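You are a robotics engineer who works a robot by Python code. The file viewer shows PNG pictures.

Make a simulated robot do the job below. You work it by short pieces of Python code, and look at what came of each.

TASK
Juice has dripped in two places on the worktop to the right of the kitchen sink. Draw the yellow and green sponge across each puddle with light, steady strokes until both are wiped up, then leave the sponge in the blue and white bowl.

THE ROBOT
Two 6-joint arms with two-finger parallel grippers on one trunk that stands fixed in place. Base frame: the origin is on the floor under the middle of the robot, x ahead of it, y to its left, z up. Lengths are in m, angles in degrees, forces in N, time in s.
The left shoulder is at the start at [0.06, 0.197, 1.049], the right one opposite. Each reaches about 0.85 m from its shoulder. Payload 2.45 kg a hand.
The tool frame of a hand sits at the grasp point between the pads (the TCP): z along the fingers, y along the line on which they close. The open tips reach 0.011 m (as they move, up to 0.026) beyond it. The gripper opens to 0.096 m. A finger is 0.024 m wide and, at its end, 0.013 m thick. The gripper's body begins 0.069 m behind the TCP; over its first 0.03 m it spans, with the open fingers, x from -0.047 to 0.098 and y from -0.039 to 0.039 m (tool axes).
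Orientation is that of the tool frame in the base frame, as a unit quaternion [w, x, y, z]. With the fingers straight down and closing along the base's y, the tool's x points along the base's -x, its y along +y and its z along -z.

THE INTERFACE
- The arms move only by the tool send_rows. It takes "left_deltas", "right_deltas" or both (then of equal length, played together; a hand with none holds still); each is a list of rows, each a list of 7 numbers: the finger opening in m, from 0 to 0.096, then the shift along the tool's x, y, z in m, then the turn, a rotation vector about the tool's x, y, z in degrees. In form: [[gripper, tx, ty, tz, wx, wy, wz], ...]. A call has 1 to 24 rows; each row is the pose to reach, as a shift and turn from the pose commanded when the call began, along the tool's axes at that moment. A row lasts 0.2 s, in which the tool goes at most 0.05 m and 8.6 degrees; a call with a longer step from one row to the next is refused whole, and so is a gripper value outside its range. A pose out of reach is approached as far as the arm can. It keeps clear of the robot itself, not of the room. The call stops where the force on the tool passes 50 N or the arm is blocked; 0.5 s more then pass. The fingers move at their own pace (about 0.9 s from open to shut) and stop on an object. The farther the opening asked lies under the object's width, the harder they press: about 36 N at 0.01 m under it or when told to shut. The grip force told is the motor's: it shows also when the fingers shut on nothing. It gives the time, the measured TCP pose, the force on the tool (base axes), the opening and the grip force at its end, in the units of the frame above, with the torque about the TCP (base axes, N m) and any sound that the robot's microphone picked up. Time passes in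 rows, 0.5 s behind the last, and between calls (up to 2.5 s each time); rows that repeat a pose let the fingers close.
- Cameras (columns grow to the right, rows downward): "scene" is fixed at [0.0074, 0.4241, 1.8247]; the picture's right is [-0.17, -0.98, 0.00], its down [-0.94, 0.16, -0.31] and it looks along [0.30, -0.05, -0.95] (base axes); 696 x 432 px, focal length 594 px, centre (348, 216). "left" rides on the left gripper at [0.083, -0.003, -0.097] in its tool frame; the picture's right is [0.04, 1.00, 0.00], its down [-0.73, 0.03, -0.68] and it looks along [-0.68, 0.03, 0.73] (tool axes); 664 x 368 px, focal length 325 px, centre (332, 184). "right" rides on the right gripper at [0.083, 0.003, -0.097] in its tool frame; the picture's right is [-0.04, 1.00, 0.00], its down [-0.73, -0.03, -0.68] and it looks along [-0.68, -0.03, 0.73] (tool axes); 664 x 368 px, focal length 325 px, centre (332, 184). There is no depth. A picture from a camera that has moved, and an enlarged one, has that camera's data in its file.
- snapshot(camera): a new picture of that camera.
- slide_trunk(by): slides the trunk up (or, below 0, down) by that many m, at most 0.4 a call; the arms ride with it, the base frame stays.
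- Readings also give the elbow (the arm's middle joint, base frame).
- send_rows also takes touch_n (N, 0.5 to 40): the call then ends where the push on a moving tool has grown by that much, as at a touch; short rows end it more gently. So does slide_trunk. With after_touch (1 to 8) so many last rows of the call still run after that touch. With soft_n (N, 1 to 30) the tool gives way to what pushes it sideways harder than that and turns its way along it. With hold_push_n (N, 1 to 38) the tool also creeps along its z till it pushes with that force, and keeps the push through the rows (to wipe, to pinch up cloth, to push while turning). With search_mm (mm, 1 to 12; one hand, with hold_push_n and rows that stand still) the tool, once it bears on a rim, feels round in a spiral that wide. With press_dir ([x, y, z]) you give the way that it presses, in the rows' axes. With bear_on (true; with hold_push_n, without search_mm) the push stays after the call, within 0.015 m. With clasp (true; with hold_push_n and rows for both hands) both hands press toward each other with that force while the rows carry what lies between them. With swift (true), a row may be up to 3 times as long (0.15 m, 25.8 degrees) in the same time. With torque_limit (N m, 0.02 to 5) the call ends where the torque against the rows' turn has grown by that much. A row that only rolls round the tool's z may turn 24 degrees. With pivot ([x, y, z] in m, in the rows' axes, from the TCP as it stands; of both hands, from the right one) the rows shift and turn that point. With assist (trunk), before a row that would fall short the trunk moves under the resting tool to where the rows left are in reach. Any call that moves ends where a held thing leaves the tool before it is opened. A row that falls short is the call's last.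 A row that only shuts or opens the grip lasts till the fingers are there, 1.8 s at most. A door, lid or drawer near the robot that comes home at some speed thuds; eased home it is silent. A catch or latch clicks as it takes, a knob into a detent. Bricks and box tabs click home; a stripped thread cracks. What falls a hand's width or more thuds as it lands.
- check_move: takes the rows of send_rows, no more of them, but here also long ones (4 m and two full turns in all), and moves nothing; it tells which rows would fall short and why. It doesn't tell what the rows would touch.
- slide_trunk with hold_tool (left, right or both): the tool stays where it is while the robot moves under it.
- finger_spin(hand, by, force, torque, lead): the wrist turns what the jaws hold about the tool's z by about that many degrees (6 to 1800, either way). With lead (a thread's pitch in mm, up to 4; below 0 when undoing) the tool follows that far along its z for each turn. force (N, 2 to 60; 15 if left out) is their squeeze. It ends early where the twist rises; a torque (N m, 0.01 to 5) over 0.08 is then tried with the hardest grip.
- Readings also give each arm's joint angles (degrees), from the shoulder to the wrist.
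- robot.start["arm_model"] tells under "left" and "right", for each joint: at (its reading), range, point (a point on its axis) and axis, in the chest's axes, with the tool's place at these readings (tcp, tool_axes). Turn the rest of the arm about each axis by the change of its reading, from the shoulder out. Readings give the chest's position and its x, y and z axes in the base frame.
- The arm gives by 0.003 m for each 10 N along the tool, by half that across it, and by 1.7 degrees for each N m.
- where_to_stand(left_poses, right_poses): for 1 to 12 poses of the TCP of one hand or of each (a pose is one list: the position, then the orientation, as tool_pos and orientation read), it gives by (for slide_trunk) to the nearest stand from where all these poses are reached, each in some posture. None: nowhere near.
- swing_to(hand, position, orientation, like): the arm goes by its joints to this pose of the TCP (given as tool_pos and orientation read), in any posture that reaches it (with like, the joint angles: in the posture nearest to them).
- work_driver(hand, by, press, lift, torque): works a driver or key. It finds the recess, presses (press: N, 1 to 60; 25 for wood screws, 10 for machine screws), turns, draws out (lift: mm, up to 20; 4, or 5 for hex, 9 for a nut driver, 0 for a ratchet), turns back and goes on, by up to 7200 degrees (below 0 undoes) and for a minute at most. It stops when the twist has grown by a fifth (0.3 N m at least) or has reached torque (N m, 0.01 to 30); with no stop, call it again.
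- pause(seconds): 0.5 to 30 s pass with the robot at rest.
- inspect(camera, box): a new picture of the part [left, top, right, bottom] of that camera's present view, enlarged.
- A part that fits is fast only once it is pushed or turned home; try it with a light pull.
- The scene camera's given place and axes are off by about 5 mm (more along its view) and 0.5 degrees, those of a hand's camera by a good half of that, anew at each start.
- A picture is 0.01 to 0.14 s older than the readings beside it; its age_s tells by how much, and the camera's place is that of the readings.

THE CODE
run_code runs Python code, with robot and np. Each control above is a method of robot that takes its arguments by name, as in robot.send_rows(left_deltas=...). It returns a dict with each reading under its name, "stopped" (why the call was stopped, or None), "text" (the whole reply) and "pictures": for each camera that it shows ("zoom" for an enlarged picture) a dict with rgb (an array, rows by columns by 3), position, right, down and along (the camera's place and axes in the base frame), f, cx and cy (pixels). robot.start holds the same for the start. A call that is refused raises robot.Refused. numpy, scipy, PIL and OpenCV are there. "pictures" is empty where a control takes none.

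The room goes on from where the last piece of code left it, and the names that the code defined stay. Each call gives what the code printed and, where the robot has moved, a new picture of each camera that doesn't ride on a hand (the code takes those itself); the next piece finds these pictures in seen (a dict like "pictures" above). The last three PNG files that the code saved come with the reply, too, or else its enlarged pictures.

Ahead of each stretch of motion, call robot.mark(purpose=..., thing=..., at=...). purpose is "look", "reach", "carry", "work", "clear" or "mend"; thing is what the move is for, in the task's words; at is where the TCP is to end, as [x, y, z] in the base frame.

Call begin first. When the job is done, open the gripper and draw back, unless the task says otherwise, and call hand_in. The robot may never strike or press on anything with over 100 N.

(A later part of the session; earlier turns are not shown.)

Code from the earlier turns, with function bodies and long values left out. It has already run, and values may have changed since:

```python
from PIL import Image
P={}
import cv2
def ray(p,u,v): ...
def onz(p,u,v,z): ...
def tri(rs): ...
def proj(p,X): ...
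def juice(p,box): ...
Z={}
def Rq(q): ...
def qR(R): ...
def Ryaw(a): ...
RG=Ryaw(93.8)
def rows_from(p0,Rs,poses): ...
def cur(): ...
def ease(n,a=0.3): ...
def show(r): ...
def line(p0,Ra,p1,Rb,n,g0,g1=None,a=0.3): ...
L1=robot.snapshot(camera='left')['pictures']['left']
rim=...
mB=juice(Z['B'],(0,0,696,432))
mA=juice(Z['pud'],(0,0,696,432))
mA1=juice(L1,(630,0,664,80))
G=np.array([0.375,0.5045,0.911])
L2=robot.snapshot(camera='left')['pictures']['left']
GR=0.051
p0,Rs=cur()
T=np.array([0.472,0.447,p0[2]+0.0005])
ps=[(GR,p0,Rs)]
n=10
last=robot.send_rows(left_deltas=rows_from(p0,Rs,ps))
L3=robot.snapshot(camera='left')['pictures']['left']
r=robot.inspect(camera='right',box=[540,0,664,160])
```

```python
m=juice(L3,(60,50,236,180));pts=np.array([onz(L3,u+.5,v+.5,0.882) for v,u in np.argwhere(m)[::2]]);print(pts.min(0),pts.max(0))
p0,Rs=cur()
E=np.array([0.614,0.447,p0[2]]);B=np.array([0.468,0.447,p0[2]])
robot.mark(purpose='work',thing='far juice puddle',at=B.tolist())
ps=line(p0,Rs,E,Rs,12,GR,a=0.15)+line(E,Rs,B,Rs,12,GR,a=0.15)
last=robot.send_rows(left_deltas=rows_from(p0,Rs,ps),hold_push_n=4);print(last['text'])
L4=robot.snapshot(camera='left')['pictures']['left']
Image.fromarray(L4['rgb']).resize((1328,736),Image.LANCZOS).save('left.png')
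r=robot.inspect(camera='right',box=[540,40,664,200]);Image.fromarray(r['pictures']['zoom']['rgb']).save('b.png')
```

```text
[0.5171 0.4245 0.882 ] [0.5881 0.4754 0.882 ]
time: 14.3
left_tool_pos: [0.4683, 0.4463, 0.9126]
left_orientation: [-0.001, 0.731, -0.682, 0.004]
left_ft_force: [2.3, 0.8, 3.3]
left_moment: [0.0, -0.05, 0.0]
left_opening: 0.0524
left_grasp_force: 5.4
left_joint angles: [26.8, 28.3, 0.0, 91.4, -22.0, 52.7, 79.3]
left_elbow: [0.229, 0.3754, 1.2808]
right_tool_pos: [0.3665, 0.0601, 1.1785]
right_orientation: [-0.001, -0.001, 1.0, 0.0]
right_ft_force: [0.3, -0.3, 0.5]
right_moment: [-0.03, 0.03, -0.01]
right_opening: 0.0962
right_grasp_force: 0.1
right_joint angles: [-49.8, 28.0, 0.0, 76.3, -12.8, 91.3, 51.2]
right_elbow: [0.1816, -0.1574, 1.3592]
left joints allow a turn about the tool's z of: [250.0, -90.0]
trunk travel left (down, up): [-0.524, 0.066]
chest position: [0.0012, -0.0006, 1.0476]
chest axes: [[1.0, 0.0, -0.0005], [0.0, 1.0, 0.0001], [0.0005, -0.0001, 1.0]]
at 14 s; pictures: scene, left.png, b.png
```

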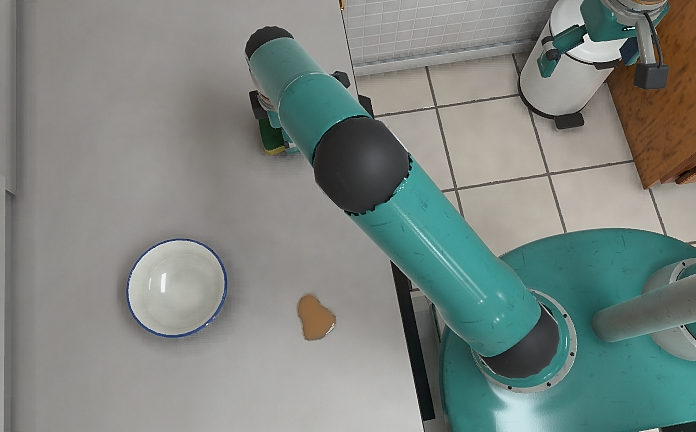

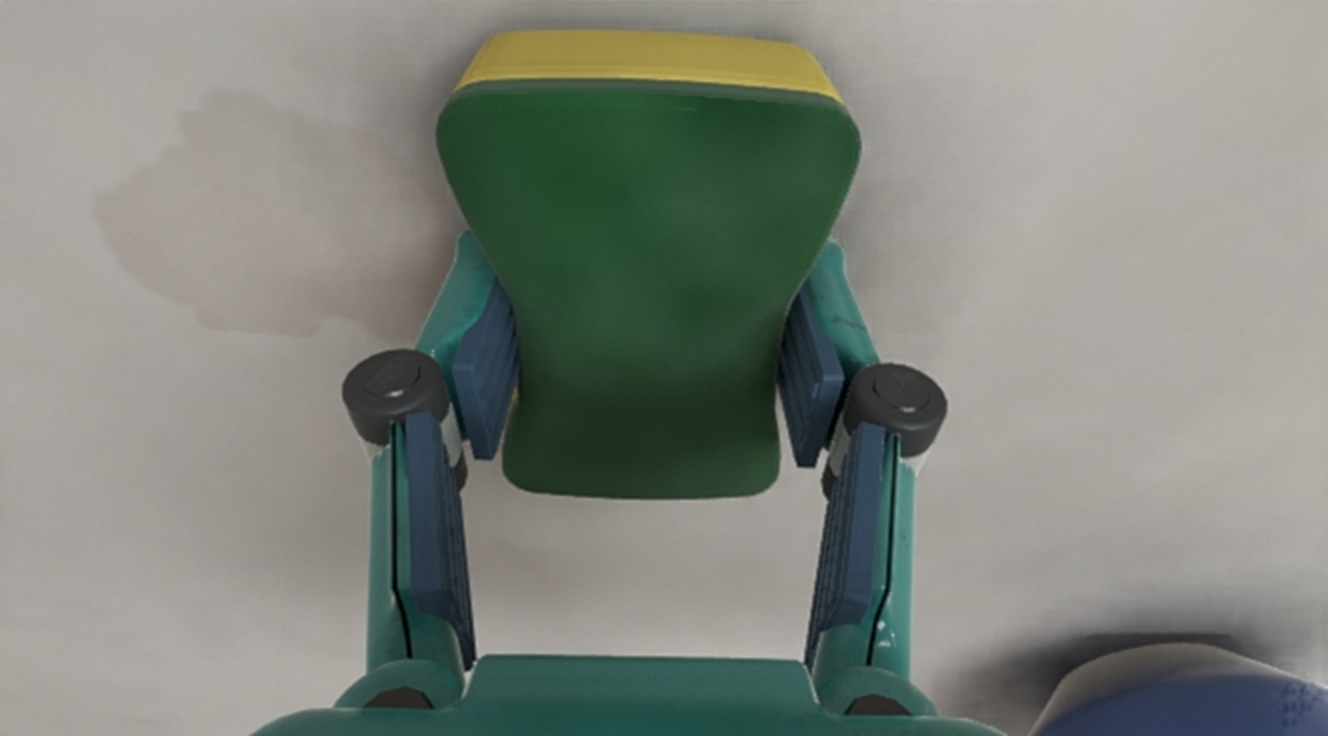

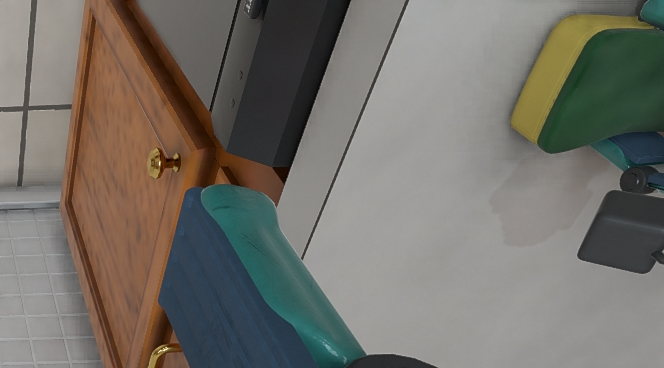

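```python
print([onz(L4,u/2,v/2,0.882) for u,v in [(95,205),(220,90),(290,337),(410,340)]])
p0,Rs=cur()
E=np.array([0.614,0.447,p0[2]]);B=np.array([0.45,0.447,p0[2]])
robot.mark(purpose='work',thing='far juice puddle',at=B.tolist())
ps=line(p0,Rs,E,Rs,11,GR,a=0.15)+line(E,Rs,B,Rs,13,GR,a=0.15)
last=robot.send_rows(left_deltas=rows_from(p0,Rs,ps),hold_push_n=4);show(last)
L5=robot.snapshot(camera='left')['pictures']['left']
Image.fromarray(L5['rgb']).resize((1328,736),Image.LANCZOS).save('left.png')
r=robot.inspect(camera='right',box=[540,40,664,200]);Image.fromarray(r['pictures']['zoom']['rgb']).save('b.png')
```

```text
[array([0.5937, 0.4474, 0.882 ]), array([0.5577, 0.4187, 0.882 ]), array([0.5616, 0.4816, 0.882 ]), array([0.5309, 0.4791, 0.882 ])]
{'stopped': None, 'time': 19.6, 'left_tool_pos': [0.4507, 0.4488, 0.9118], 'left_orientation': [-0.001, 0.731, -0.682, 0.004], 'left_ft_force': [2.7, -0.7, 3.8], 'left_moment': [-0.03, -0.02, -0.01], 'left_opening': 0.0524, 'left_grasp_force': 5.7, 'left_joint angles': [28.1, 25.8, 0.0, 95.6, -22.3, 50.8, 78.8], 'left_elbow': [0.2148, 0.3745, 1.2896], "left joints allow a turn about the tool's z of": [250.0, -90.0], 'chest position': [0.0011, -0.0006, 1.0476]}
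at 20 s; pictures: scene, left.png, b.png
```

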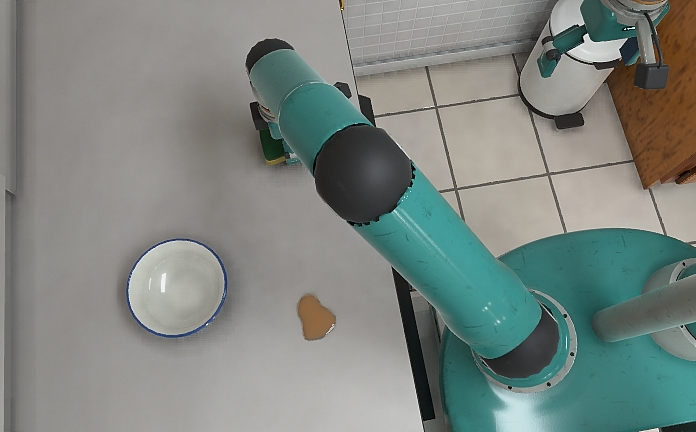

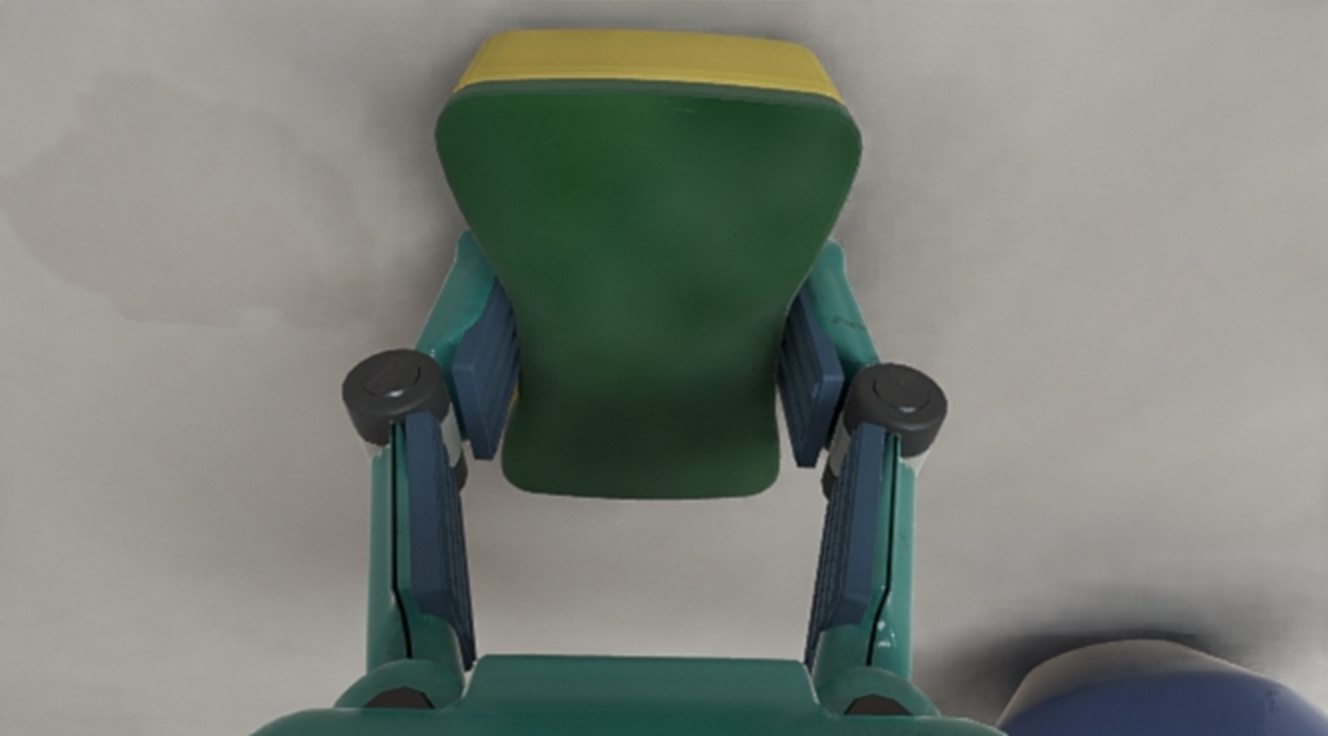

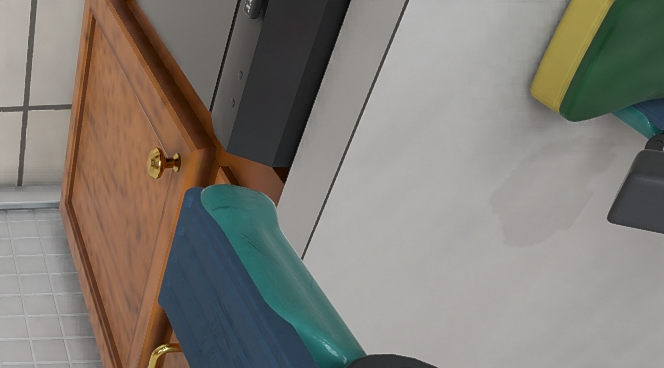

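```python
def ortho(p,x0,x1,y0,y1,z=0.882,res=0.0005):
    xs=np.arange(x1,x0,-res);ys=np.arange(y0,y1,res)
    X,Y=np.meshgrid(xs,ys);D=np.stack([X,Y,np.full_like(X,z)],-1)-p['position']
    zz=D@p['along'];u=p['cx']+p['f']*(D@p['right'])/zz-.5;v=p['cy']+p['f']*(D@p['down'])/zz-.5
    return cv2.remap(p['rgb'],u.astype('f4'),v.astype('f4'),cv2.INTER_LINEAR)
def patch(p,x,y,h=0.004): return ortho(p,x-h,x+h,y-h,y+h).reshape(-1,3).mean(0)
for p in (L3,L4,L5):
    print([ (patch(p,*a)/patch(p,*b)).round(3) for a,b in [((0.583,0.448),(0.588,0.42)),((0.565,0.472),(0.565,0.492)),((0.555,0.427),(0.555,0.41)),((0.55,0.452),(0.565,0.492)),((0.53,0.47),(0.53,0.492))]])
ims=[np.clip((cv2.GaussianBlur(ortho(p,0.46,0.64,0.39,0.52).astype('f4'),(0,0),1.5)-150)*5+128,0,255).astype('u1') for p in (L4,L5)]
Image.fromarray(np.hstack(ims)).resize((1440,520)).save('a.png')
```

```text
[array([0.825, 0.713, 0.604]), array([0.896, 0.727, 0.571]), array([0.857, 0.75 , 0.648]), array([1.005, 0.737, 0.474]), array([2.235, 2.007, 1.771])]
[array([0.966, 0.946, 0.937]), array([1.018, 1.002, 1.004]), array([0.961, 0.942, 0.934]), array([1.051, 1.04 , 1.036]), array([2.35 , 2.192, 2.057])]
code11:8: RuntimeWarning: divide by zero encountered in divide
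  print([ (patch(p,*a)/patch(p,*b)).round(3) for a,b in [((0.583,0.448),(0.588,0.42)),((0.565,0.472),(0.565,0.492)),((0.555,0.427),(0.555,0.41)),((0.55,0.452),(0.565,0.492)),((0.53,0.47),(0.53,0.492))]])
[array([inf, inf, inf]), array([1.002, 0.991, 0.994]), array([0.965, 0.951, 0.948]), array([1.03 , 1.022, 1.017]), array([1.437, 1.416, 1.404])]
at 20 s; pictures: a.png
```

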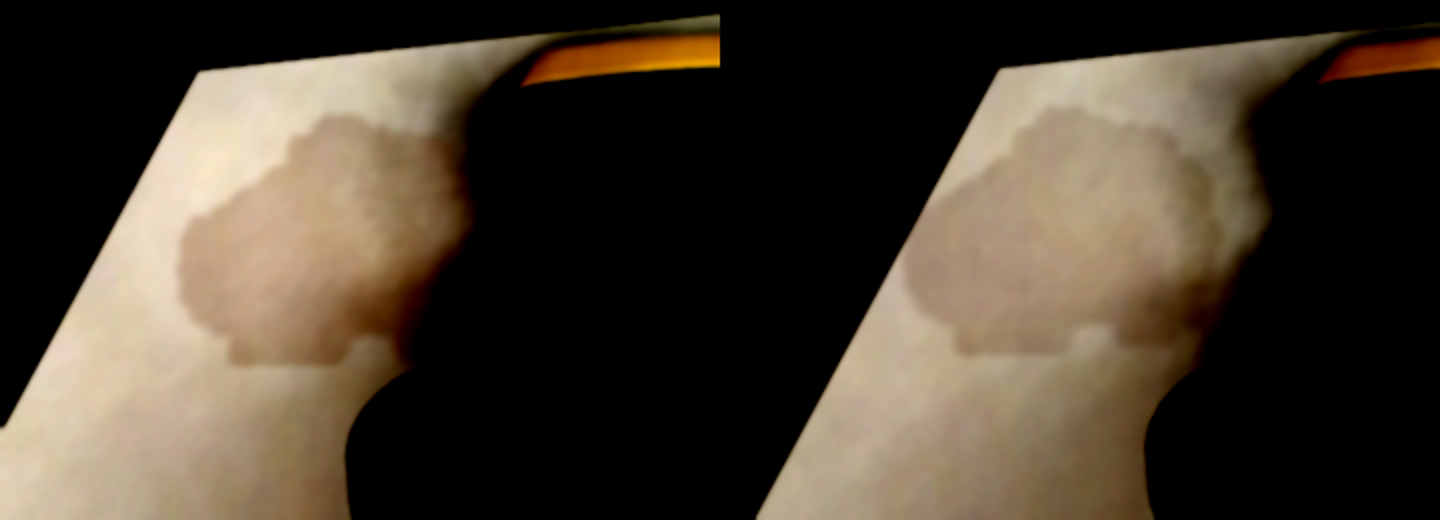

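```python
RB5=robot.inspect(camera='right',box=[570,80,664,170])['pictures']['zoom']
p0,Rs=cur()
E=np.array([0.614,0.448,p0[2]]);B=np.array([0.455,0.448,p0[2]])
robot.mark(purpose='work',thing='far juice puddle',at=B.tolist())
ps=line(p0,Rs,E,Rs,12,GR,a=0.15)+line(E,Rs,B,Rs,12,GR,a=0.15)
last=robot.send_rows(left_deltas=rows_from(p0,Rs,ps),hold_push_n=5);show(last)
L6=robot.snapshot(camera='left')['pictures']['left']
Image.fromarray(L6['rgb']).resize((1328,736),Image.LANCZOS).save('left.png')
RB6=robot.inspect(camera='right',box=[570,80,664,170])['pictures']['zoom']
def enh(p,box,k=6):
    o=cv2.GaussianBlur(ortho(p,*box).astype('f4'),(0,0),1.5);med=np.median(o[o.sum(-1)>350],axis=0)
    return np.clip((o/med-1)*160*k+128,0,255).astype('u1')
bx=(0.46,0.64,0.39,0.52)
Image.fromarray(np.vstack([np.hstack([enh(p,bx) for p in (L5,L6)]),np.hstack([enh(p,bx) for p in (RB5,RB6)])])).resize((1080,780)).save('a.png')
```

```text
{'stopped': None, 'time': 24.8, 'left_tool_pos': [0.4541, 0.4458, 0.9103], 'left_orientation': [-0.001, 0.731, -0.682, 0.004], 'left_ft_force': [2.9, -0.5, 4.9], 'left_moment': [-0.01, -0.07, 0.01], 'left_opening': 0.0524, 'left_grasp_force': 5.7, 'left_joint angles': [27.8, 26.5, 0.0, 94.8, -22.3, 50.9, 79.0], 'left_elbow': [0.2222, 0.3716, 1.2852], "left joints allow a turn about the tool's z of": [250.0, -90.0], 'chest position': [0.0012, -0.0007, 1.0477]}
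at 25 s; pictures: scene, left.png, a.png
```

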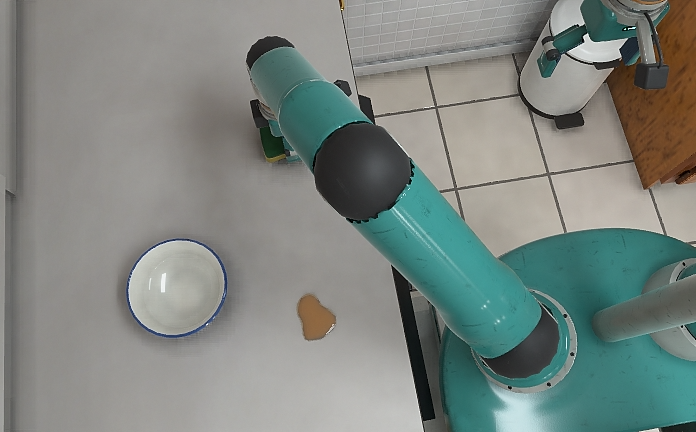

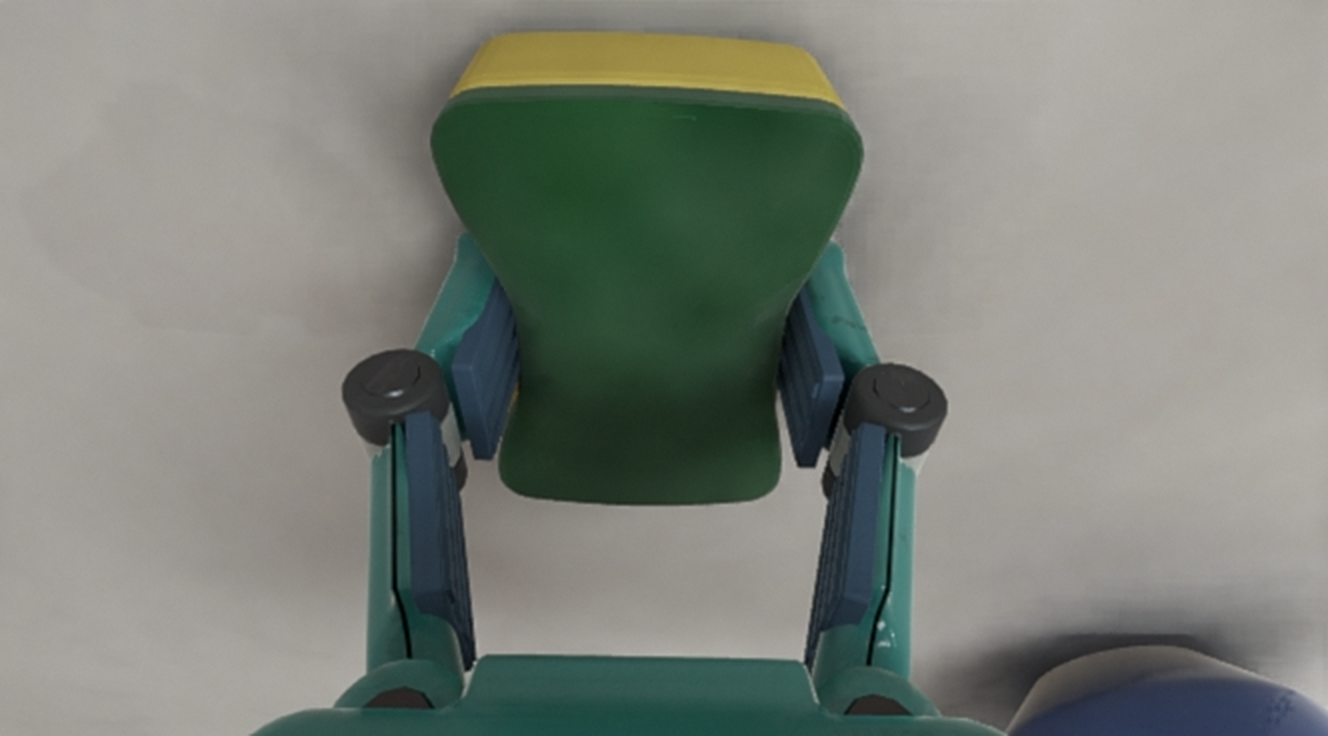

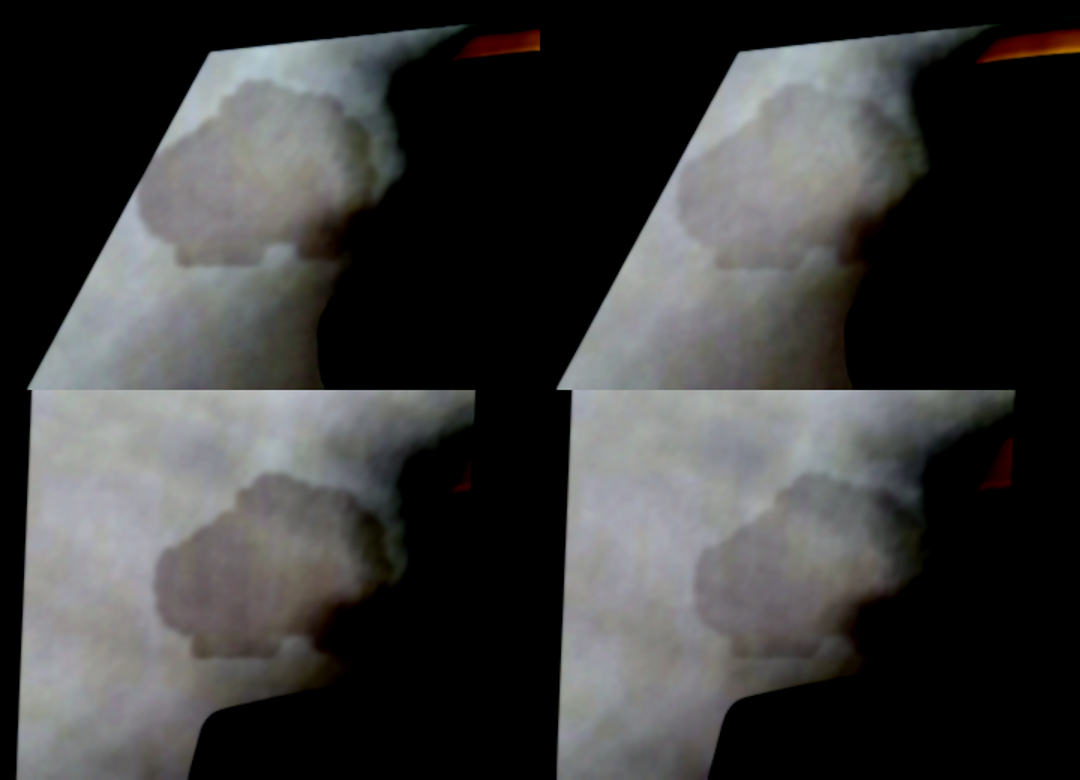

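```python
p0,Rs=cur()
T=np.array([0.236,0.450,0.9125])
robot.mark(purpose='carry',thing='yellow and green sponge',at=T.tolist())
n=11;ps=[]
for i,s in enumerate(ease(n,0.45)):
    t=(i+1)/n
    ps.append((GR,p0+(T-p0)*s+np.array([0,0,0.032*np.sin(np.pi*t)]),RG))
last=robot.send_rows(left_deltas=rows_from(p0,Rs,ps));show(last)
L7=robot.snapshot(camera='left')['pictures']['left']
Image.fromarray(L7['rgb']).save('a.png')
m=juice(L7,(425,30,664,200));pts=np.array([onz(L7,u+.5,v+.5,0.882) for v,u in np.argwhere(m)[::2]]);print(pts.min(0),pts.max(0))
assert last['stopped'] is None and last['left_grasp_force']>3
p0,Rs=cur()
E=np.array([0.075,0.450,p0[2]]);B=np.array([0.245,0.450,p0[2]])
robot.mark(purpose='work',thing='near juice puddle',at=B.tolist())
ps=line(p0,Rs,E,Rs,12,GR,a=0.15)+line(E,Rs,B,Rs,12,GR,a=0.15)
last=robot.send_rows(left_deltas=rows_from(p0,Rs,ps),hold_push_n=4);show(last)
L8=robot.snapshot(camera='left')['pictures']['left']
Image.fromarray(L8['rgb']).resize((1328,736),Image.LANCZOS).save('left.png')
RB8=robot.inspect(camera='right',box=[570,80,664,170])['pictures']['zoom']
Image.fromarray(np.hstack([enh(p,bx) for p in (RB5,RB6,RB8)])).save('b.png')
```

```text
{'stopped': None, 'time': 27.4, 'left_tool_pos': [0.236, 0.4498, 0.9142], 'left_orientation': [0.004, 0.728, -0.686, -0.002], 'left_ft_force': [0.8, 0.3, 2.0], 'left_moment': [0.01, 0.0, 0.0], 'left_opening': 0.0524, 'left_grasp_force': 5.6, 'left_joint angles': [49.7, 0.5, 0.0, 131.5, -23.3, 35.1, 61.4], 'left_elbow': [0.0867, 0.3379, 1.3537], "left joints allow a turn about the tool's z of": [230.0, -110.0], 'chest position': [0.001, -0.0007, 1.0477]}
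[0.1184 0.4187 0.882 ] [0.1895 0.4774 0.882 ]
{'stopped': None, 'time': 32.6, 'left_tool_pos': [0.2437, 0.4512, 0.912], 'left_orientation': [0.007, 0.728, -0.686, -0.004], 'left_ft_force': [-2.4, 0.1, 3.3], 'left_moment': [0.0, 0.08, -0.03], 'left_opening': 0.0524, 'left_grasp_force': 5.7, 'left_joint angles': [48.5, 1.8, 0.0, 130.4, -23.9, 35.6, 63.2], 'left_elbow': [0.0896, 0.346, 1.3515], "left joints allow a turn about the tool's z of": [230.0, -110.0], 'chest position': [0.0007, -0.0007, 1.0476]}
at 33 s; pictures: scene, a.png, left.png, b.png
```

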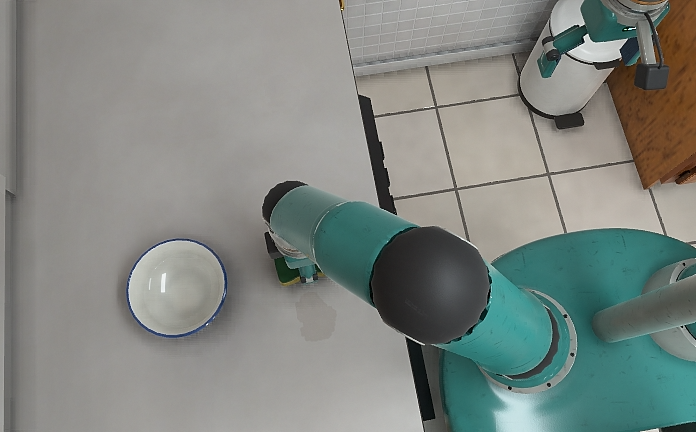

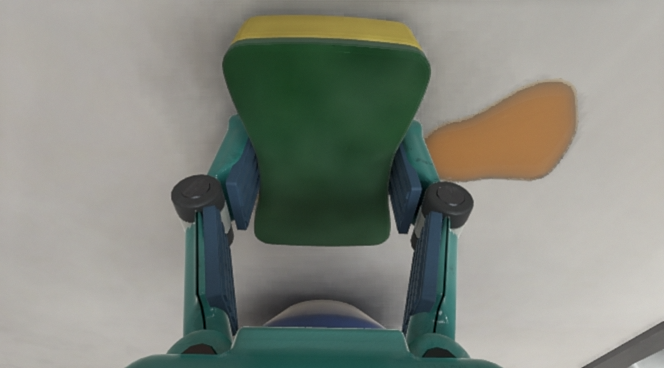

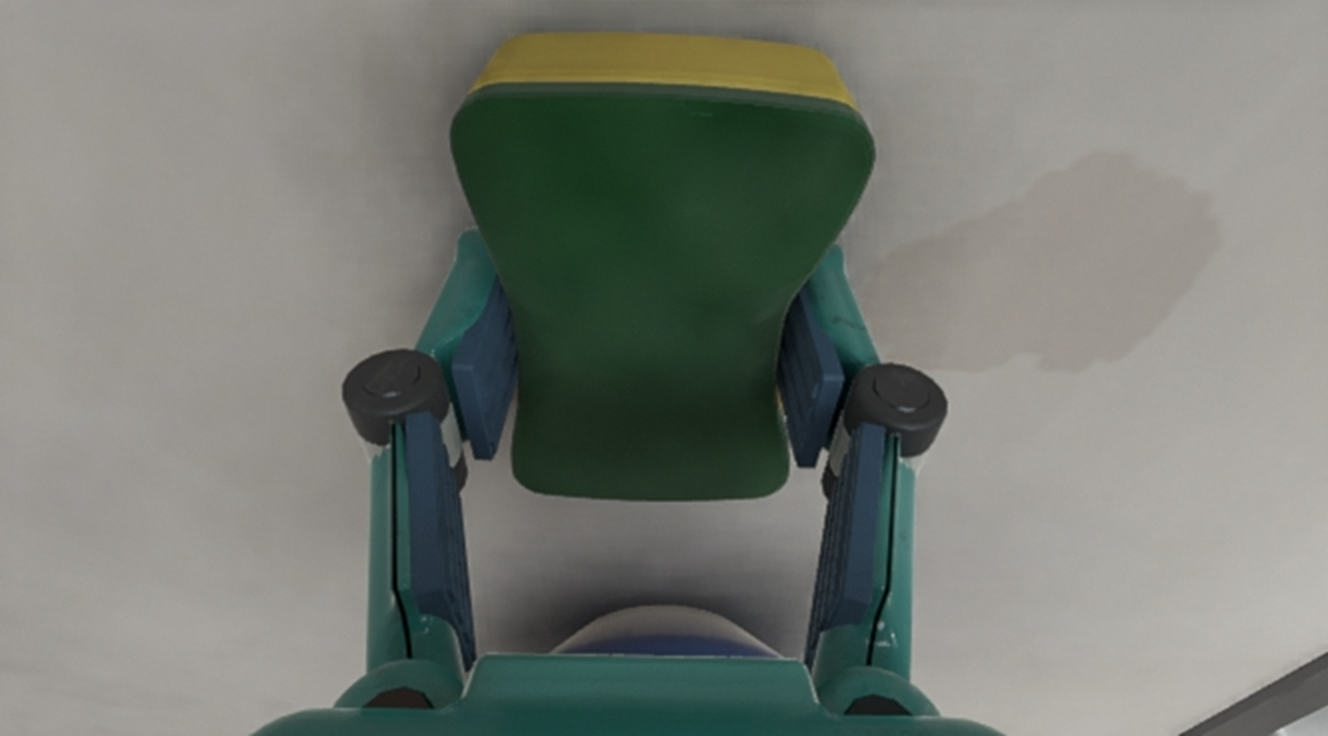

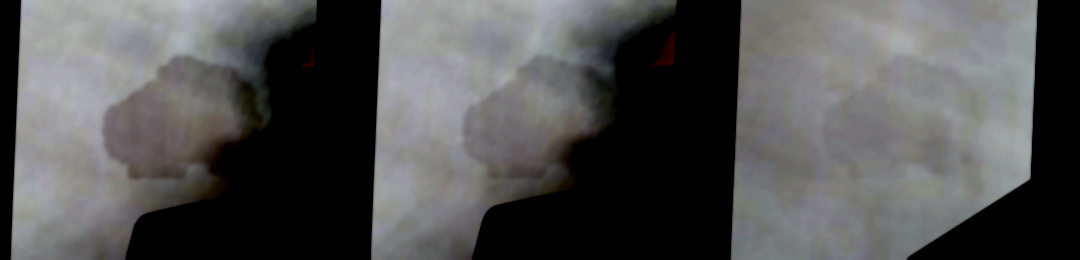

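```python
ZA=robot.inspect(camera='scene',box=[270,270,365,370])['pictures']['zoom']
ZB=robot.inspect(camera='scene',box=[230,40,340,160])['pictures']['zoom']
Image.fromarray(np.hstack([ZA['rgb'],ZB['rgb']])).save('a.png')
ax=(0.05,0.23,0.39,0.52)
Image.fromarray(np.hstack([enh(ZA,ax,4),enh(L8,ax,4),enh(ZB,bx)])).resize((1620,390)).save('b.png')
```

```text
at 33 s; pictures: a.png, b.png
```

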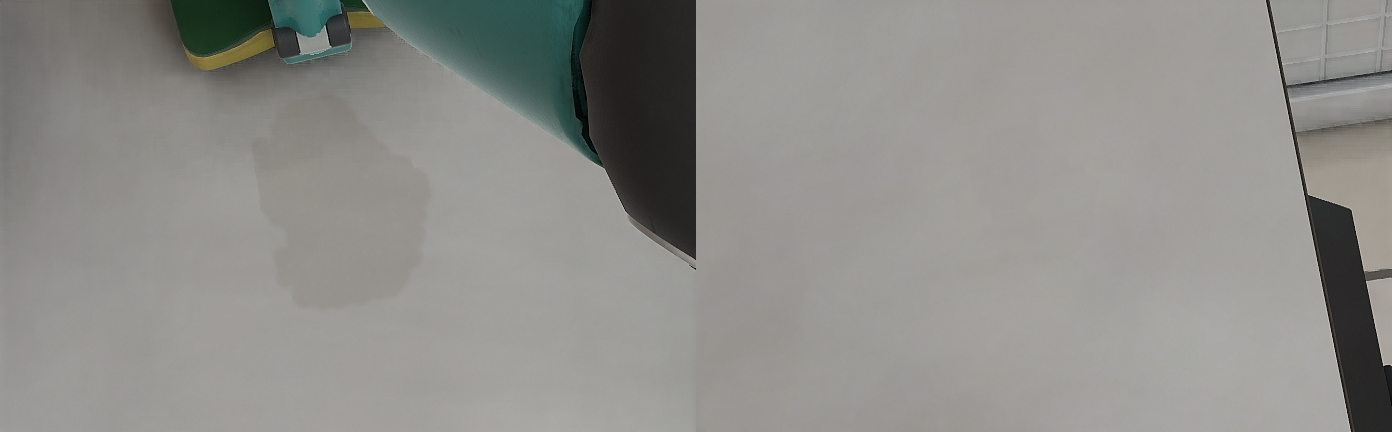

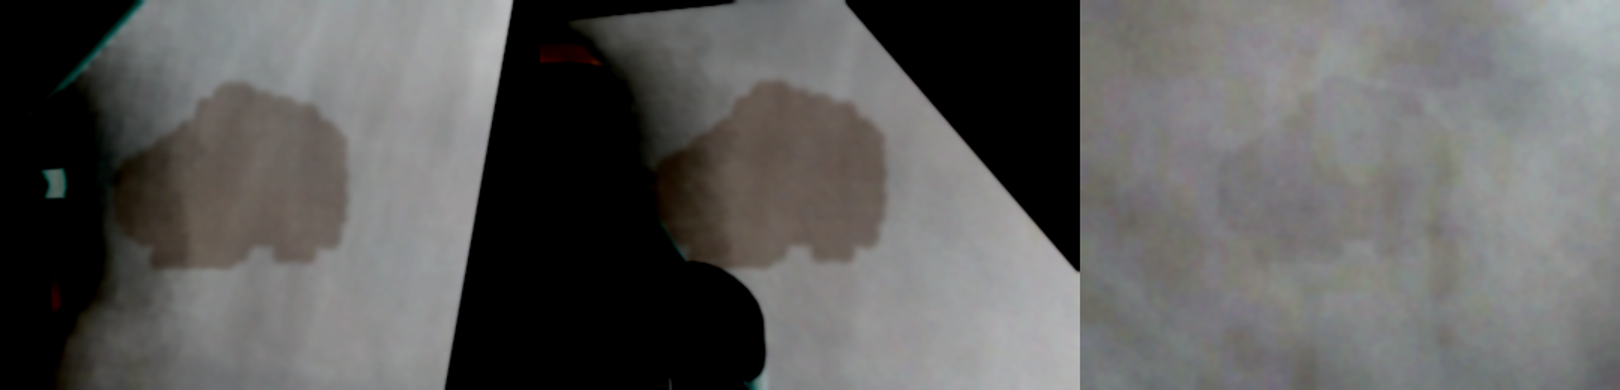

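```python
p0,Rs=cur()
E=np.array([0.08,0.450,p0[2]]);B=np.array([0.243,0.450,p0[2]])
robot.mark(purpose='work',thing='near juice puddle',at=B.tolist())
ps=line(p0,Rs,E,Rs,12,GR,a=0.15)+line(E,Rs,B,Rs,12,GR,a=0.15)
last=robot.send_rows(left_deltas=rows_from(p0,Rs,ps),hold_push_n=4);show(last)
L9=robot.snapshot(camera='left')['pictures']['left']
Image.fromarray(L9['rgb']).resize((1328,736),Image.LANCZOS).save('left.png')
ZA2=robot.inspect(camera='scene',box=[270,270,365,370])['pictures']['zoom']
Image.fromarray(np.hstack([enh(ZA,ax,4),enh(ZA2,ax,4),enh(L9,ax,4)])).resize((1620,390)).save('b.png')
# bowl inner rings
for (u0,v0,u1,v1) in [(294,236,442,236),(220,225,486,225)]:
    for z in (0.885,0.89,0.9,0.91):
        a,b=onz(Z['bowl'],u0,v0,z),onz(Z['bowl'],u1,v1,z);print(z,(a+b)/2,np.linalg.norm(a-b)/2)
```

```text
{'stopped': None, 'time': 37.8, 'left_tool_pos': [0.242, 0.4508, 0.9107], 'left_orientation': [0.007, 0.728, -0.686, -0.004], 'left_ft_force': [-2.1, 0.2, 3.6], 'left_moment': [-0.01, 0.06, -0.06], 'left_opening': 0.0524, 'left_grasp_force': 5.9, 'left_joint angles': [48.4, 1.5, 0.0, 130.9, -24.0, 35.5, 63.4], 'left_elbow': [0.09, 0.3437, 1.3514], "left joints allow a turn about the tool's z of": [230.0, -110.0], 'chest position': [0.0006, -0.0006, 1.0476]}
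0.885 [0.2243 0.649  0.885 ] 0.03419822389821797
0.89 [0.2232 0.6478 0.89  ] 0.03401626037848713
0.9 [0.2209 0.6454 0.9   ] 0.0336523333390254
0.91 [0.2185 0.643  0.91  ] 0.03328840629956366
0.885 [0.2306 0.6554 0.885 ] 0.0615670215771756
0.89 [0.2295 0.6541 0.89  ] 0.06123943287026285
0.9 [0.2271 0.6517 0.9   ] 0.06058425545643747
0.91 [0.2247 0.6492 0.91  ] 0.05992907804261202
at 38 s; pictures: scene, left.png, b.png
```

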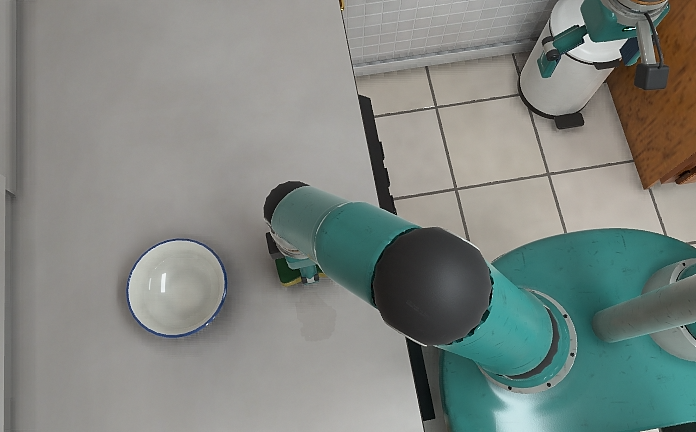

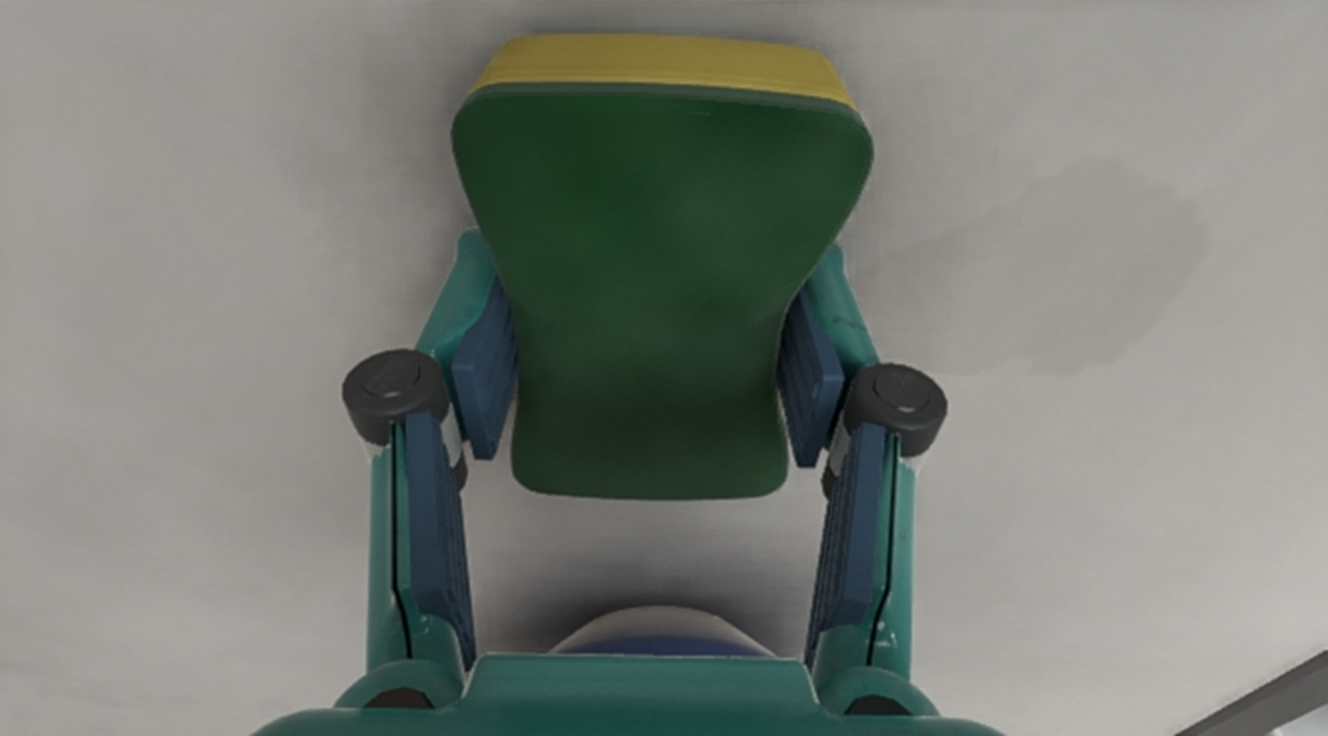

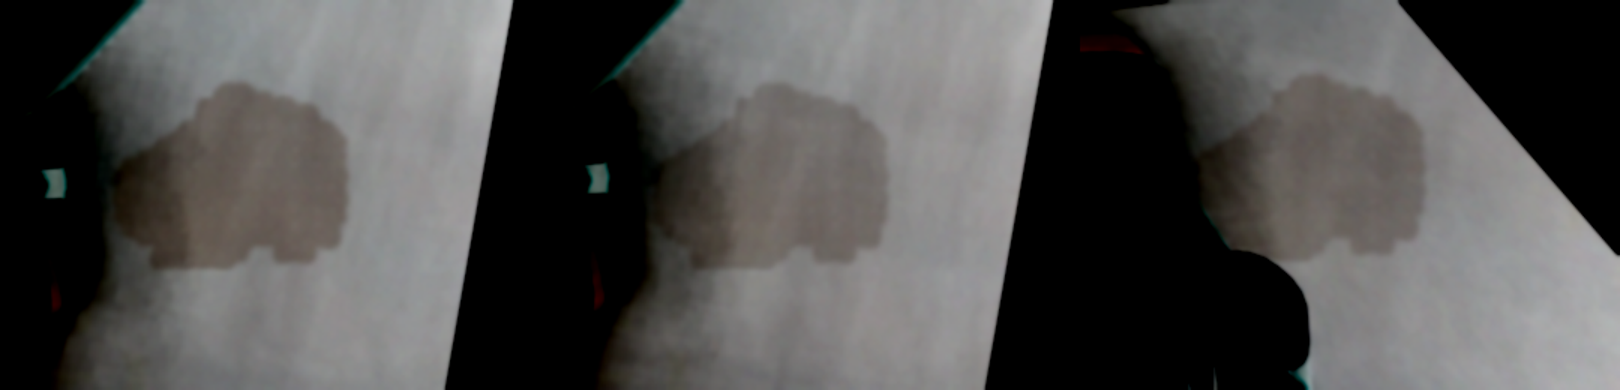

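```python
p0,Rs=cur()
C=np.array([0.2245,0.647,0.968])
cp=np.array([p0,[0.241,0.452,1.04],[0.2245,0.647,1.06],C])
t=np.linspace(0,1,400)[:,None];bz=(1-t)**3*cp[0]+3*(1-t)**2*t*cp[1]+3*(1-t)*t**2*cp[2]+t**3*cp[3]
sl=np.r_[0,np.cumsum(np.linalg.norm(np.diff(bz,axis=0),axis=1))];sl/=sl[-1]
ps=[(GR,np.array([np.interp(s,sl,bz[:,k]) for k in range(3)]),RG) for s in ease(14,0.3)]
print(np.array([p[1] for p in ps]))
assert all(p[1][2]>0.99 for p in ps if 0.51<p[1][1]<0.635)
robot.mark(purpose='carry',thing='yellow and green sponge',at=[0.2245,0.647,0.935])
last=robot.send_rows(left_deltas=rows_from(p0,Rs,ps));show(last)
L10=robot.snapshot(camera='left')['pictures']['left']
Image.fromarray(L10['rgb']).resize((1328,736),Image.LANCZOS).save('left.png')
```

```text
[[0.242  0.4509 0.9143]
 [0.2418 0.4517 0.9249]
 [0.2414 0.4553 0.9423]
 [0.2404 0.465  0.965 ]
 [0.2387 0.4831 0.9883]
 [0.2366 0.5067 1.0062]
 [0.2342 0.5337 1.0183]
 [0.2317 0.5626 1.0243]
 [0.2292 0.5921 1.0235]
 [0.2268 0.6199 1.0142]
 [0.2252 0.6382 0.9979]
 [0.2246 0.6454 0.9819]
 [0.2245 0.6469 0.9715]
 [0.2245 0.647  0.968 ]]
{'stopped': None, 'time': 40.9, 'left_tool_pos': [0.2254, 0.6443, 0.9681], 'left_orientation': [-0.003, 0.731, -0.683, 0.001], 'left_ft_force': [0.0, -0.5, -0.4], 'left_moment': [0.02, 0.02, 0.03], 'left_opening': 0.0524, 'left_grasp_force': 5.2, 'left_joint angles': [66.1, 14.8, 0.0, 87.7, -9.0, 59.2, 31.1], 'left_elbow': [0.1067, 0.4083, 1.3072], "left joints allow a turn about the tool's z of": [200.0, -140.0], 'chest position': [0.001, -0.0005, 1.0476]}
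at 41 s; pictures: scene, left.png
```

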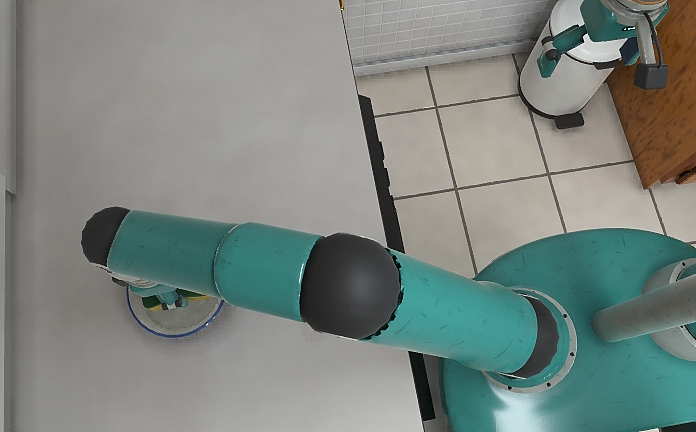

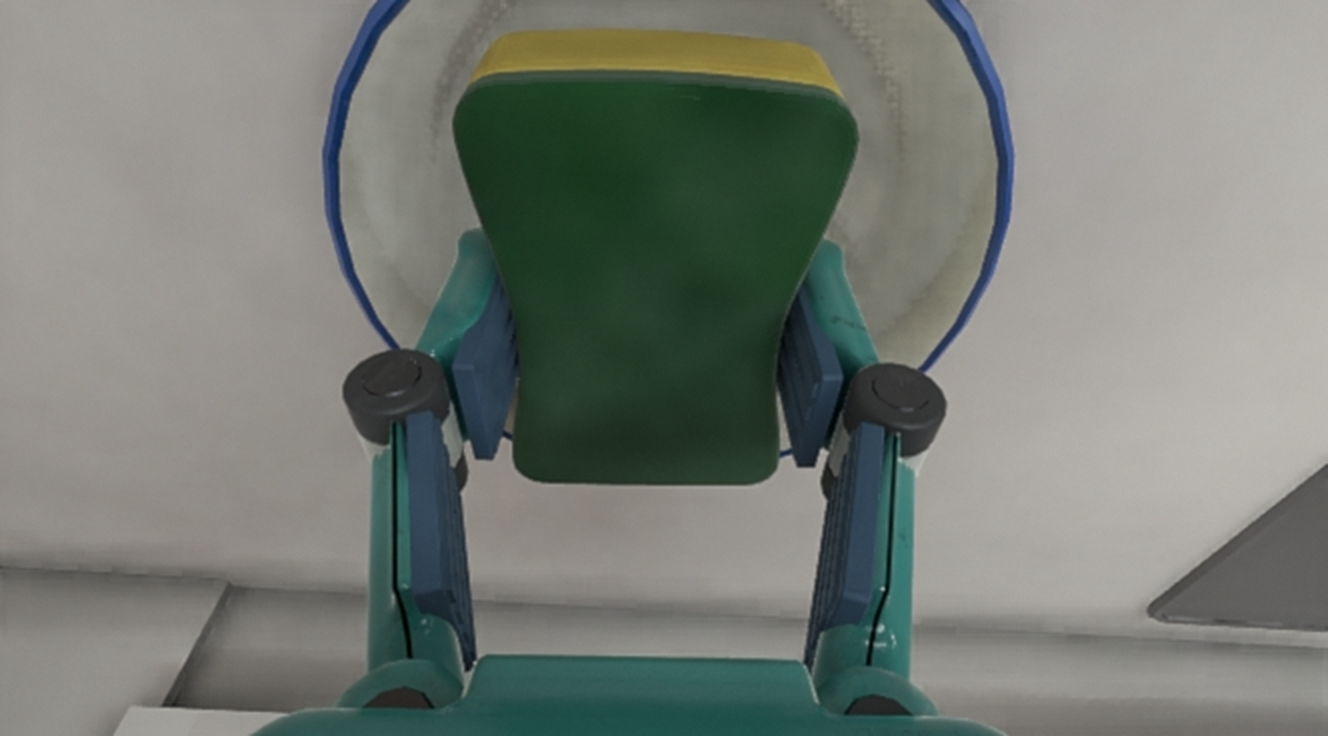

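```python
rim=[(390,3),(345,85),(330,160),(345,262),(390,340),(507,436),(787,453),(930,365),(988,270),(1005,165),(992,90),(945,5)]
for z in(0.935,0.945,0.94):
    pts=np.array([onz(L10,u/2,v/2,z)[:2] for u,v in rim])
    A=np.c_[2*pts,np.ones(len(pts))];s=np.linalg.lstsq(A,(pts**2).sum(1),rcond=None)[0];print(z,s[:2],np.sqrt(s[2]+s[0]**2+s[1]**2))
assert np.linalg.norm(s[:2]-C[:2])<0.007
p0,Rs=cur()
c=(s[:2]+C[:2])/2
ps=[(GR,np.r_[p0[:2]+(c-p0[:2])*min(1,(i+1)/4),p0[2]-0.0048*(i+1)],Rs) for i in range(10)]
robot.mark(purpose='carry',thing='yellow and green sponge',at=[float(c[0]),float(c[1]),0.932])
last=robot.send_rows(left_deltas=rows_from(p0,Rs,ps),touch_n=1.8);show(last)
L11=robot.snapshot(camera='left')['pictures']['left']
Image.fromarray(L11['rgb']).resize((1328,736),Image.LANCZOS).save('left.png')
```

```text
0.935 [0.2242 0.6502] 0.07644229895238919
0.945 [0.2249 0.6433] 0.07054852108404822
0.94 [0.2246 0.6467] 0.07349541001822205
{'stopped': "stopped in row 10 (left hand): the force on the tool changed by as much as was asked; the commanded pose now lies on the row's line, as far along as the tool got", 'time': 43.4, 'left_tool_pos': [0.2244, 0.6489, 0.9306], 'left_orientation': [-0.003, 0.731, -0.683, 0.001], 'left_ft_force': [0.6, 0.9, 1.2], 'left_moment': [-0.04, -0.01, 0.0], 'left_opening': 0.0524, 'left_grasp_force': 4.7, 'left_joint angles': [67.1, 18.0, 0.0, 89.8, -9.2, 53.7, 31.0], 'left_elbow': [0.1119, 0.4221, 1.2958], "left joints allow a turn about the tool's z of": [200.0, -140.0], 'chest position': [0.0009, -0.0004, 1.0476]}
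at 43 s; pictures: scene, left.png
```

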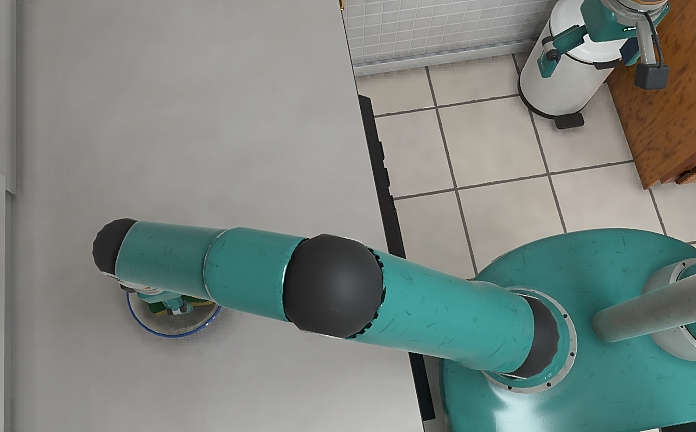

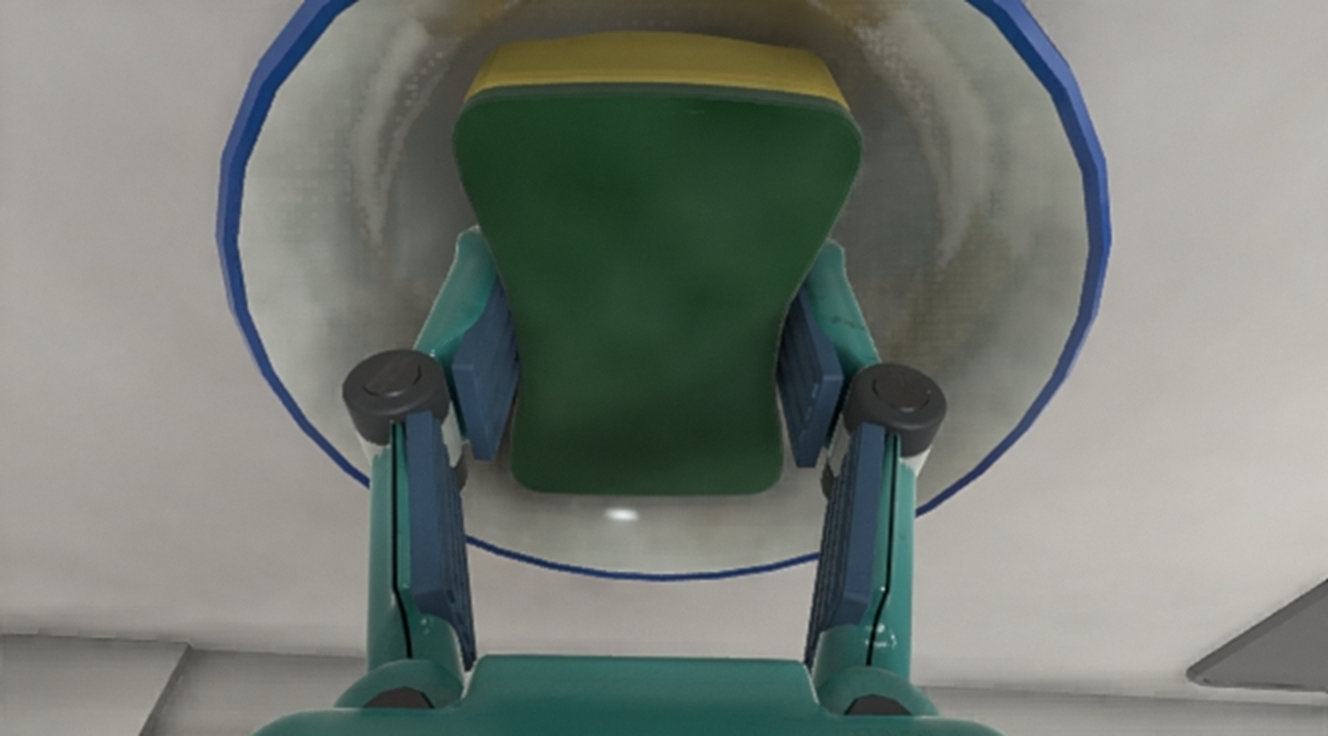

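```python
p0,Rs=cur()
F=np.array([0.29,0.57,1.09])
cp=np.array([p0,p0+[0,0,0.12],p0+[0,0,0.15],F])
bz=(1-t)**3*cp[0]+3*(1-t)**2*t*cp[1]+3*(1-t)*t**2*cp[2]+t**3*cp[3]
sl=np.r_[0,np.cumsum(np.linalg.norm(np.diff(bz,axis=0),axis=1))];sl/=sl[-1]
ps=[(0.078,p0,Rs)]
for s_ in ease(10,0.4):
    p=np.array([np.interp(s_,sl,bz[:,k]) for k in range(3)]);ps.append((0.078 if p[2]<0.99 else 0.096,p,Rs))
robot.mark(purpose='clear',thing='yellow and green sponge',at=F.tolist())
last=robot.send_rows(left_deltas=rows_from(p0,Rs,ps));show(last)
L12=robot.snapshot(camera='left')['pictures']['left']
Image.fromarray(L12['rgb']).resize((1328,736),Image.LANCZOS).save('left.png')
ZA3=robot.inspect(camera='scene',box=[270,270,365,370])['pictures']['zoom']
ZB3=robot.inspect(camera='scene',box=[230,40,340,160])['pictures']['zoom']
Zb=robot.inspect(camera='scene',box=[110,225,250,350])['pictures']['zoom']
Image.fromarray(np.hstack([Zb['rgb'],ZA3['rgb']])).save('a.png')
Image.fromarray(np.hstack([enh(ZA2,ax,4),enh(ZA3,ax,4),enh(ZB3,bx)])).resize((1620,390)).save('b.png')
```

```text
{'stopped': None, 'time': 46.4, 'left_tool_pos': [0.2911, 0.5689, 1.0899], 'left_orientation': [-0.005, 0.731, -0.683, 0.001], 'left_ft_force': [0.6, -0.2, -0.1], 'left_moment': [-0.03, -0.03, -0.03], 'left_opening': 0.0962, 'left_grasp_force': 0.1, 'left_joint angles': [48.4, 4.2, 0.0, 84.1, -13.4, 76.1, 46.9], 'left_elbow': [0.0981, 0.3556, 1.3455], "left joints allow a turn about the tool's z of": [220.0, -120.0], 'chest position': [0.0011, -0.0004, 1.0476]}
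at 46 s; pictures: scene, left.png, a.png, b.png
```

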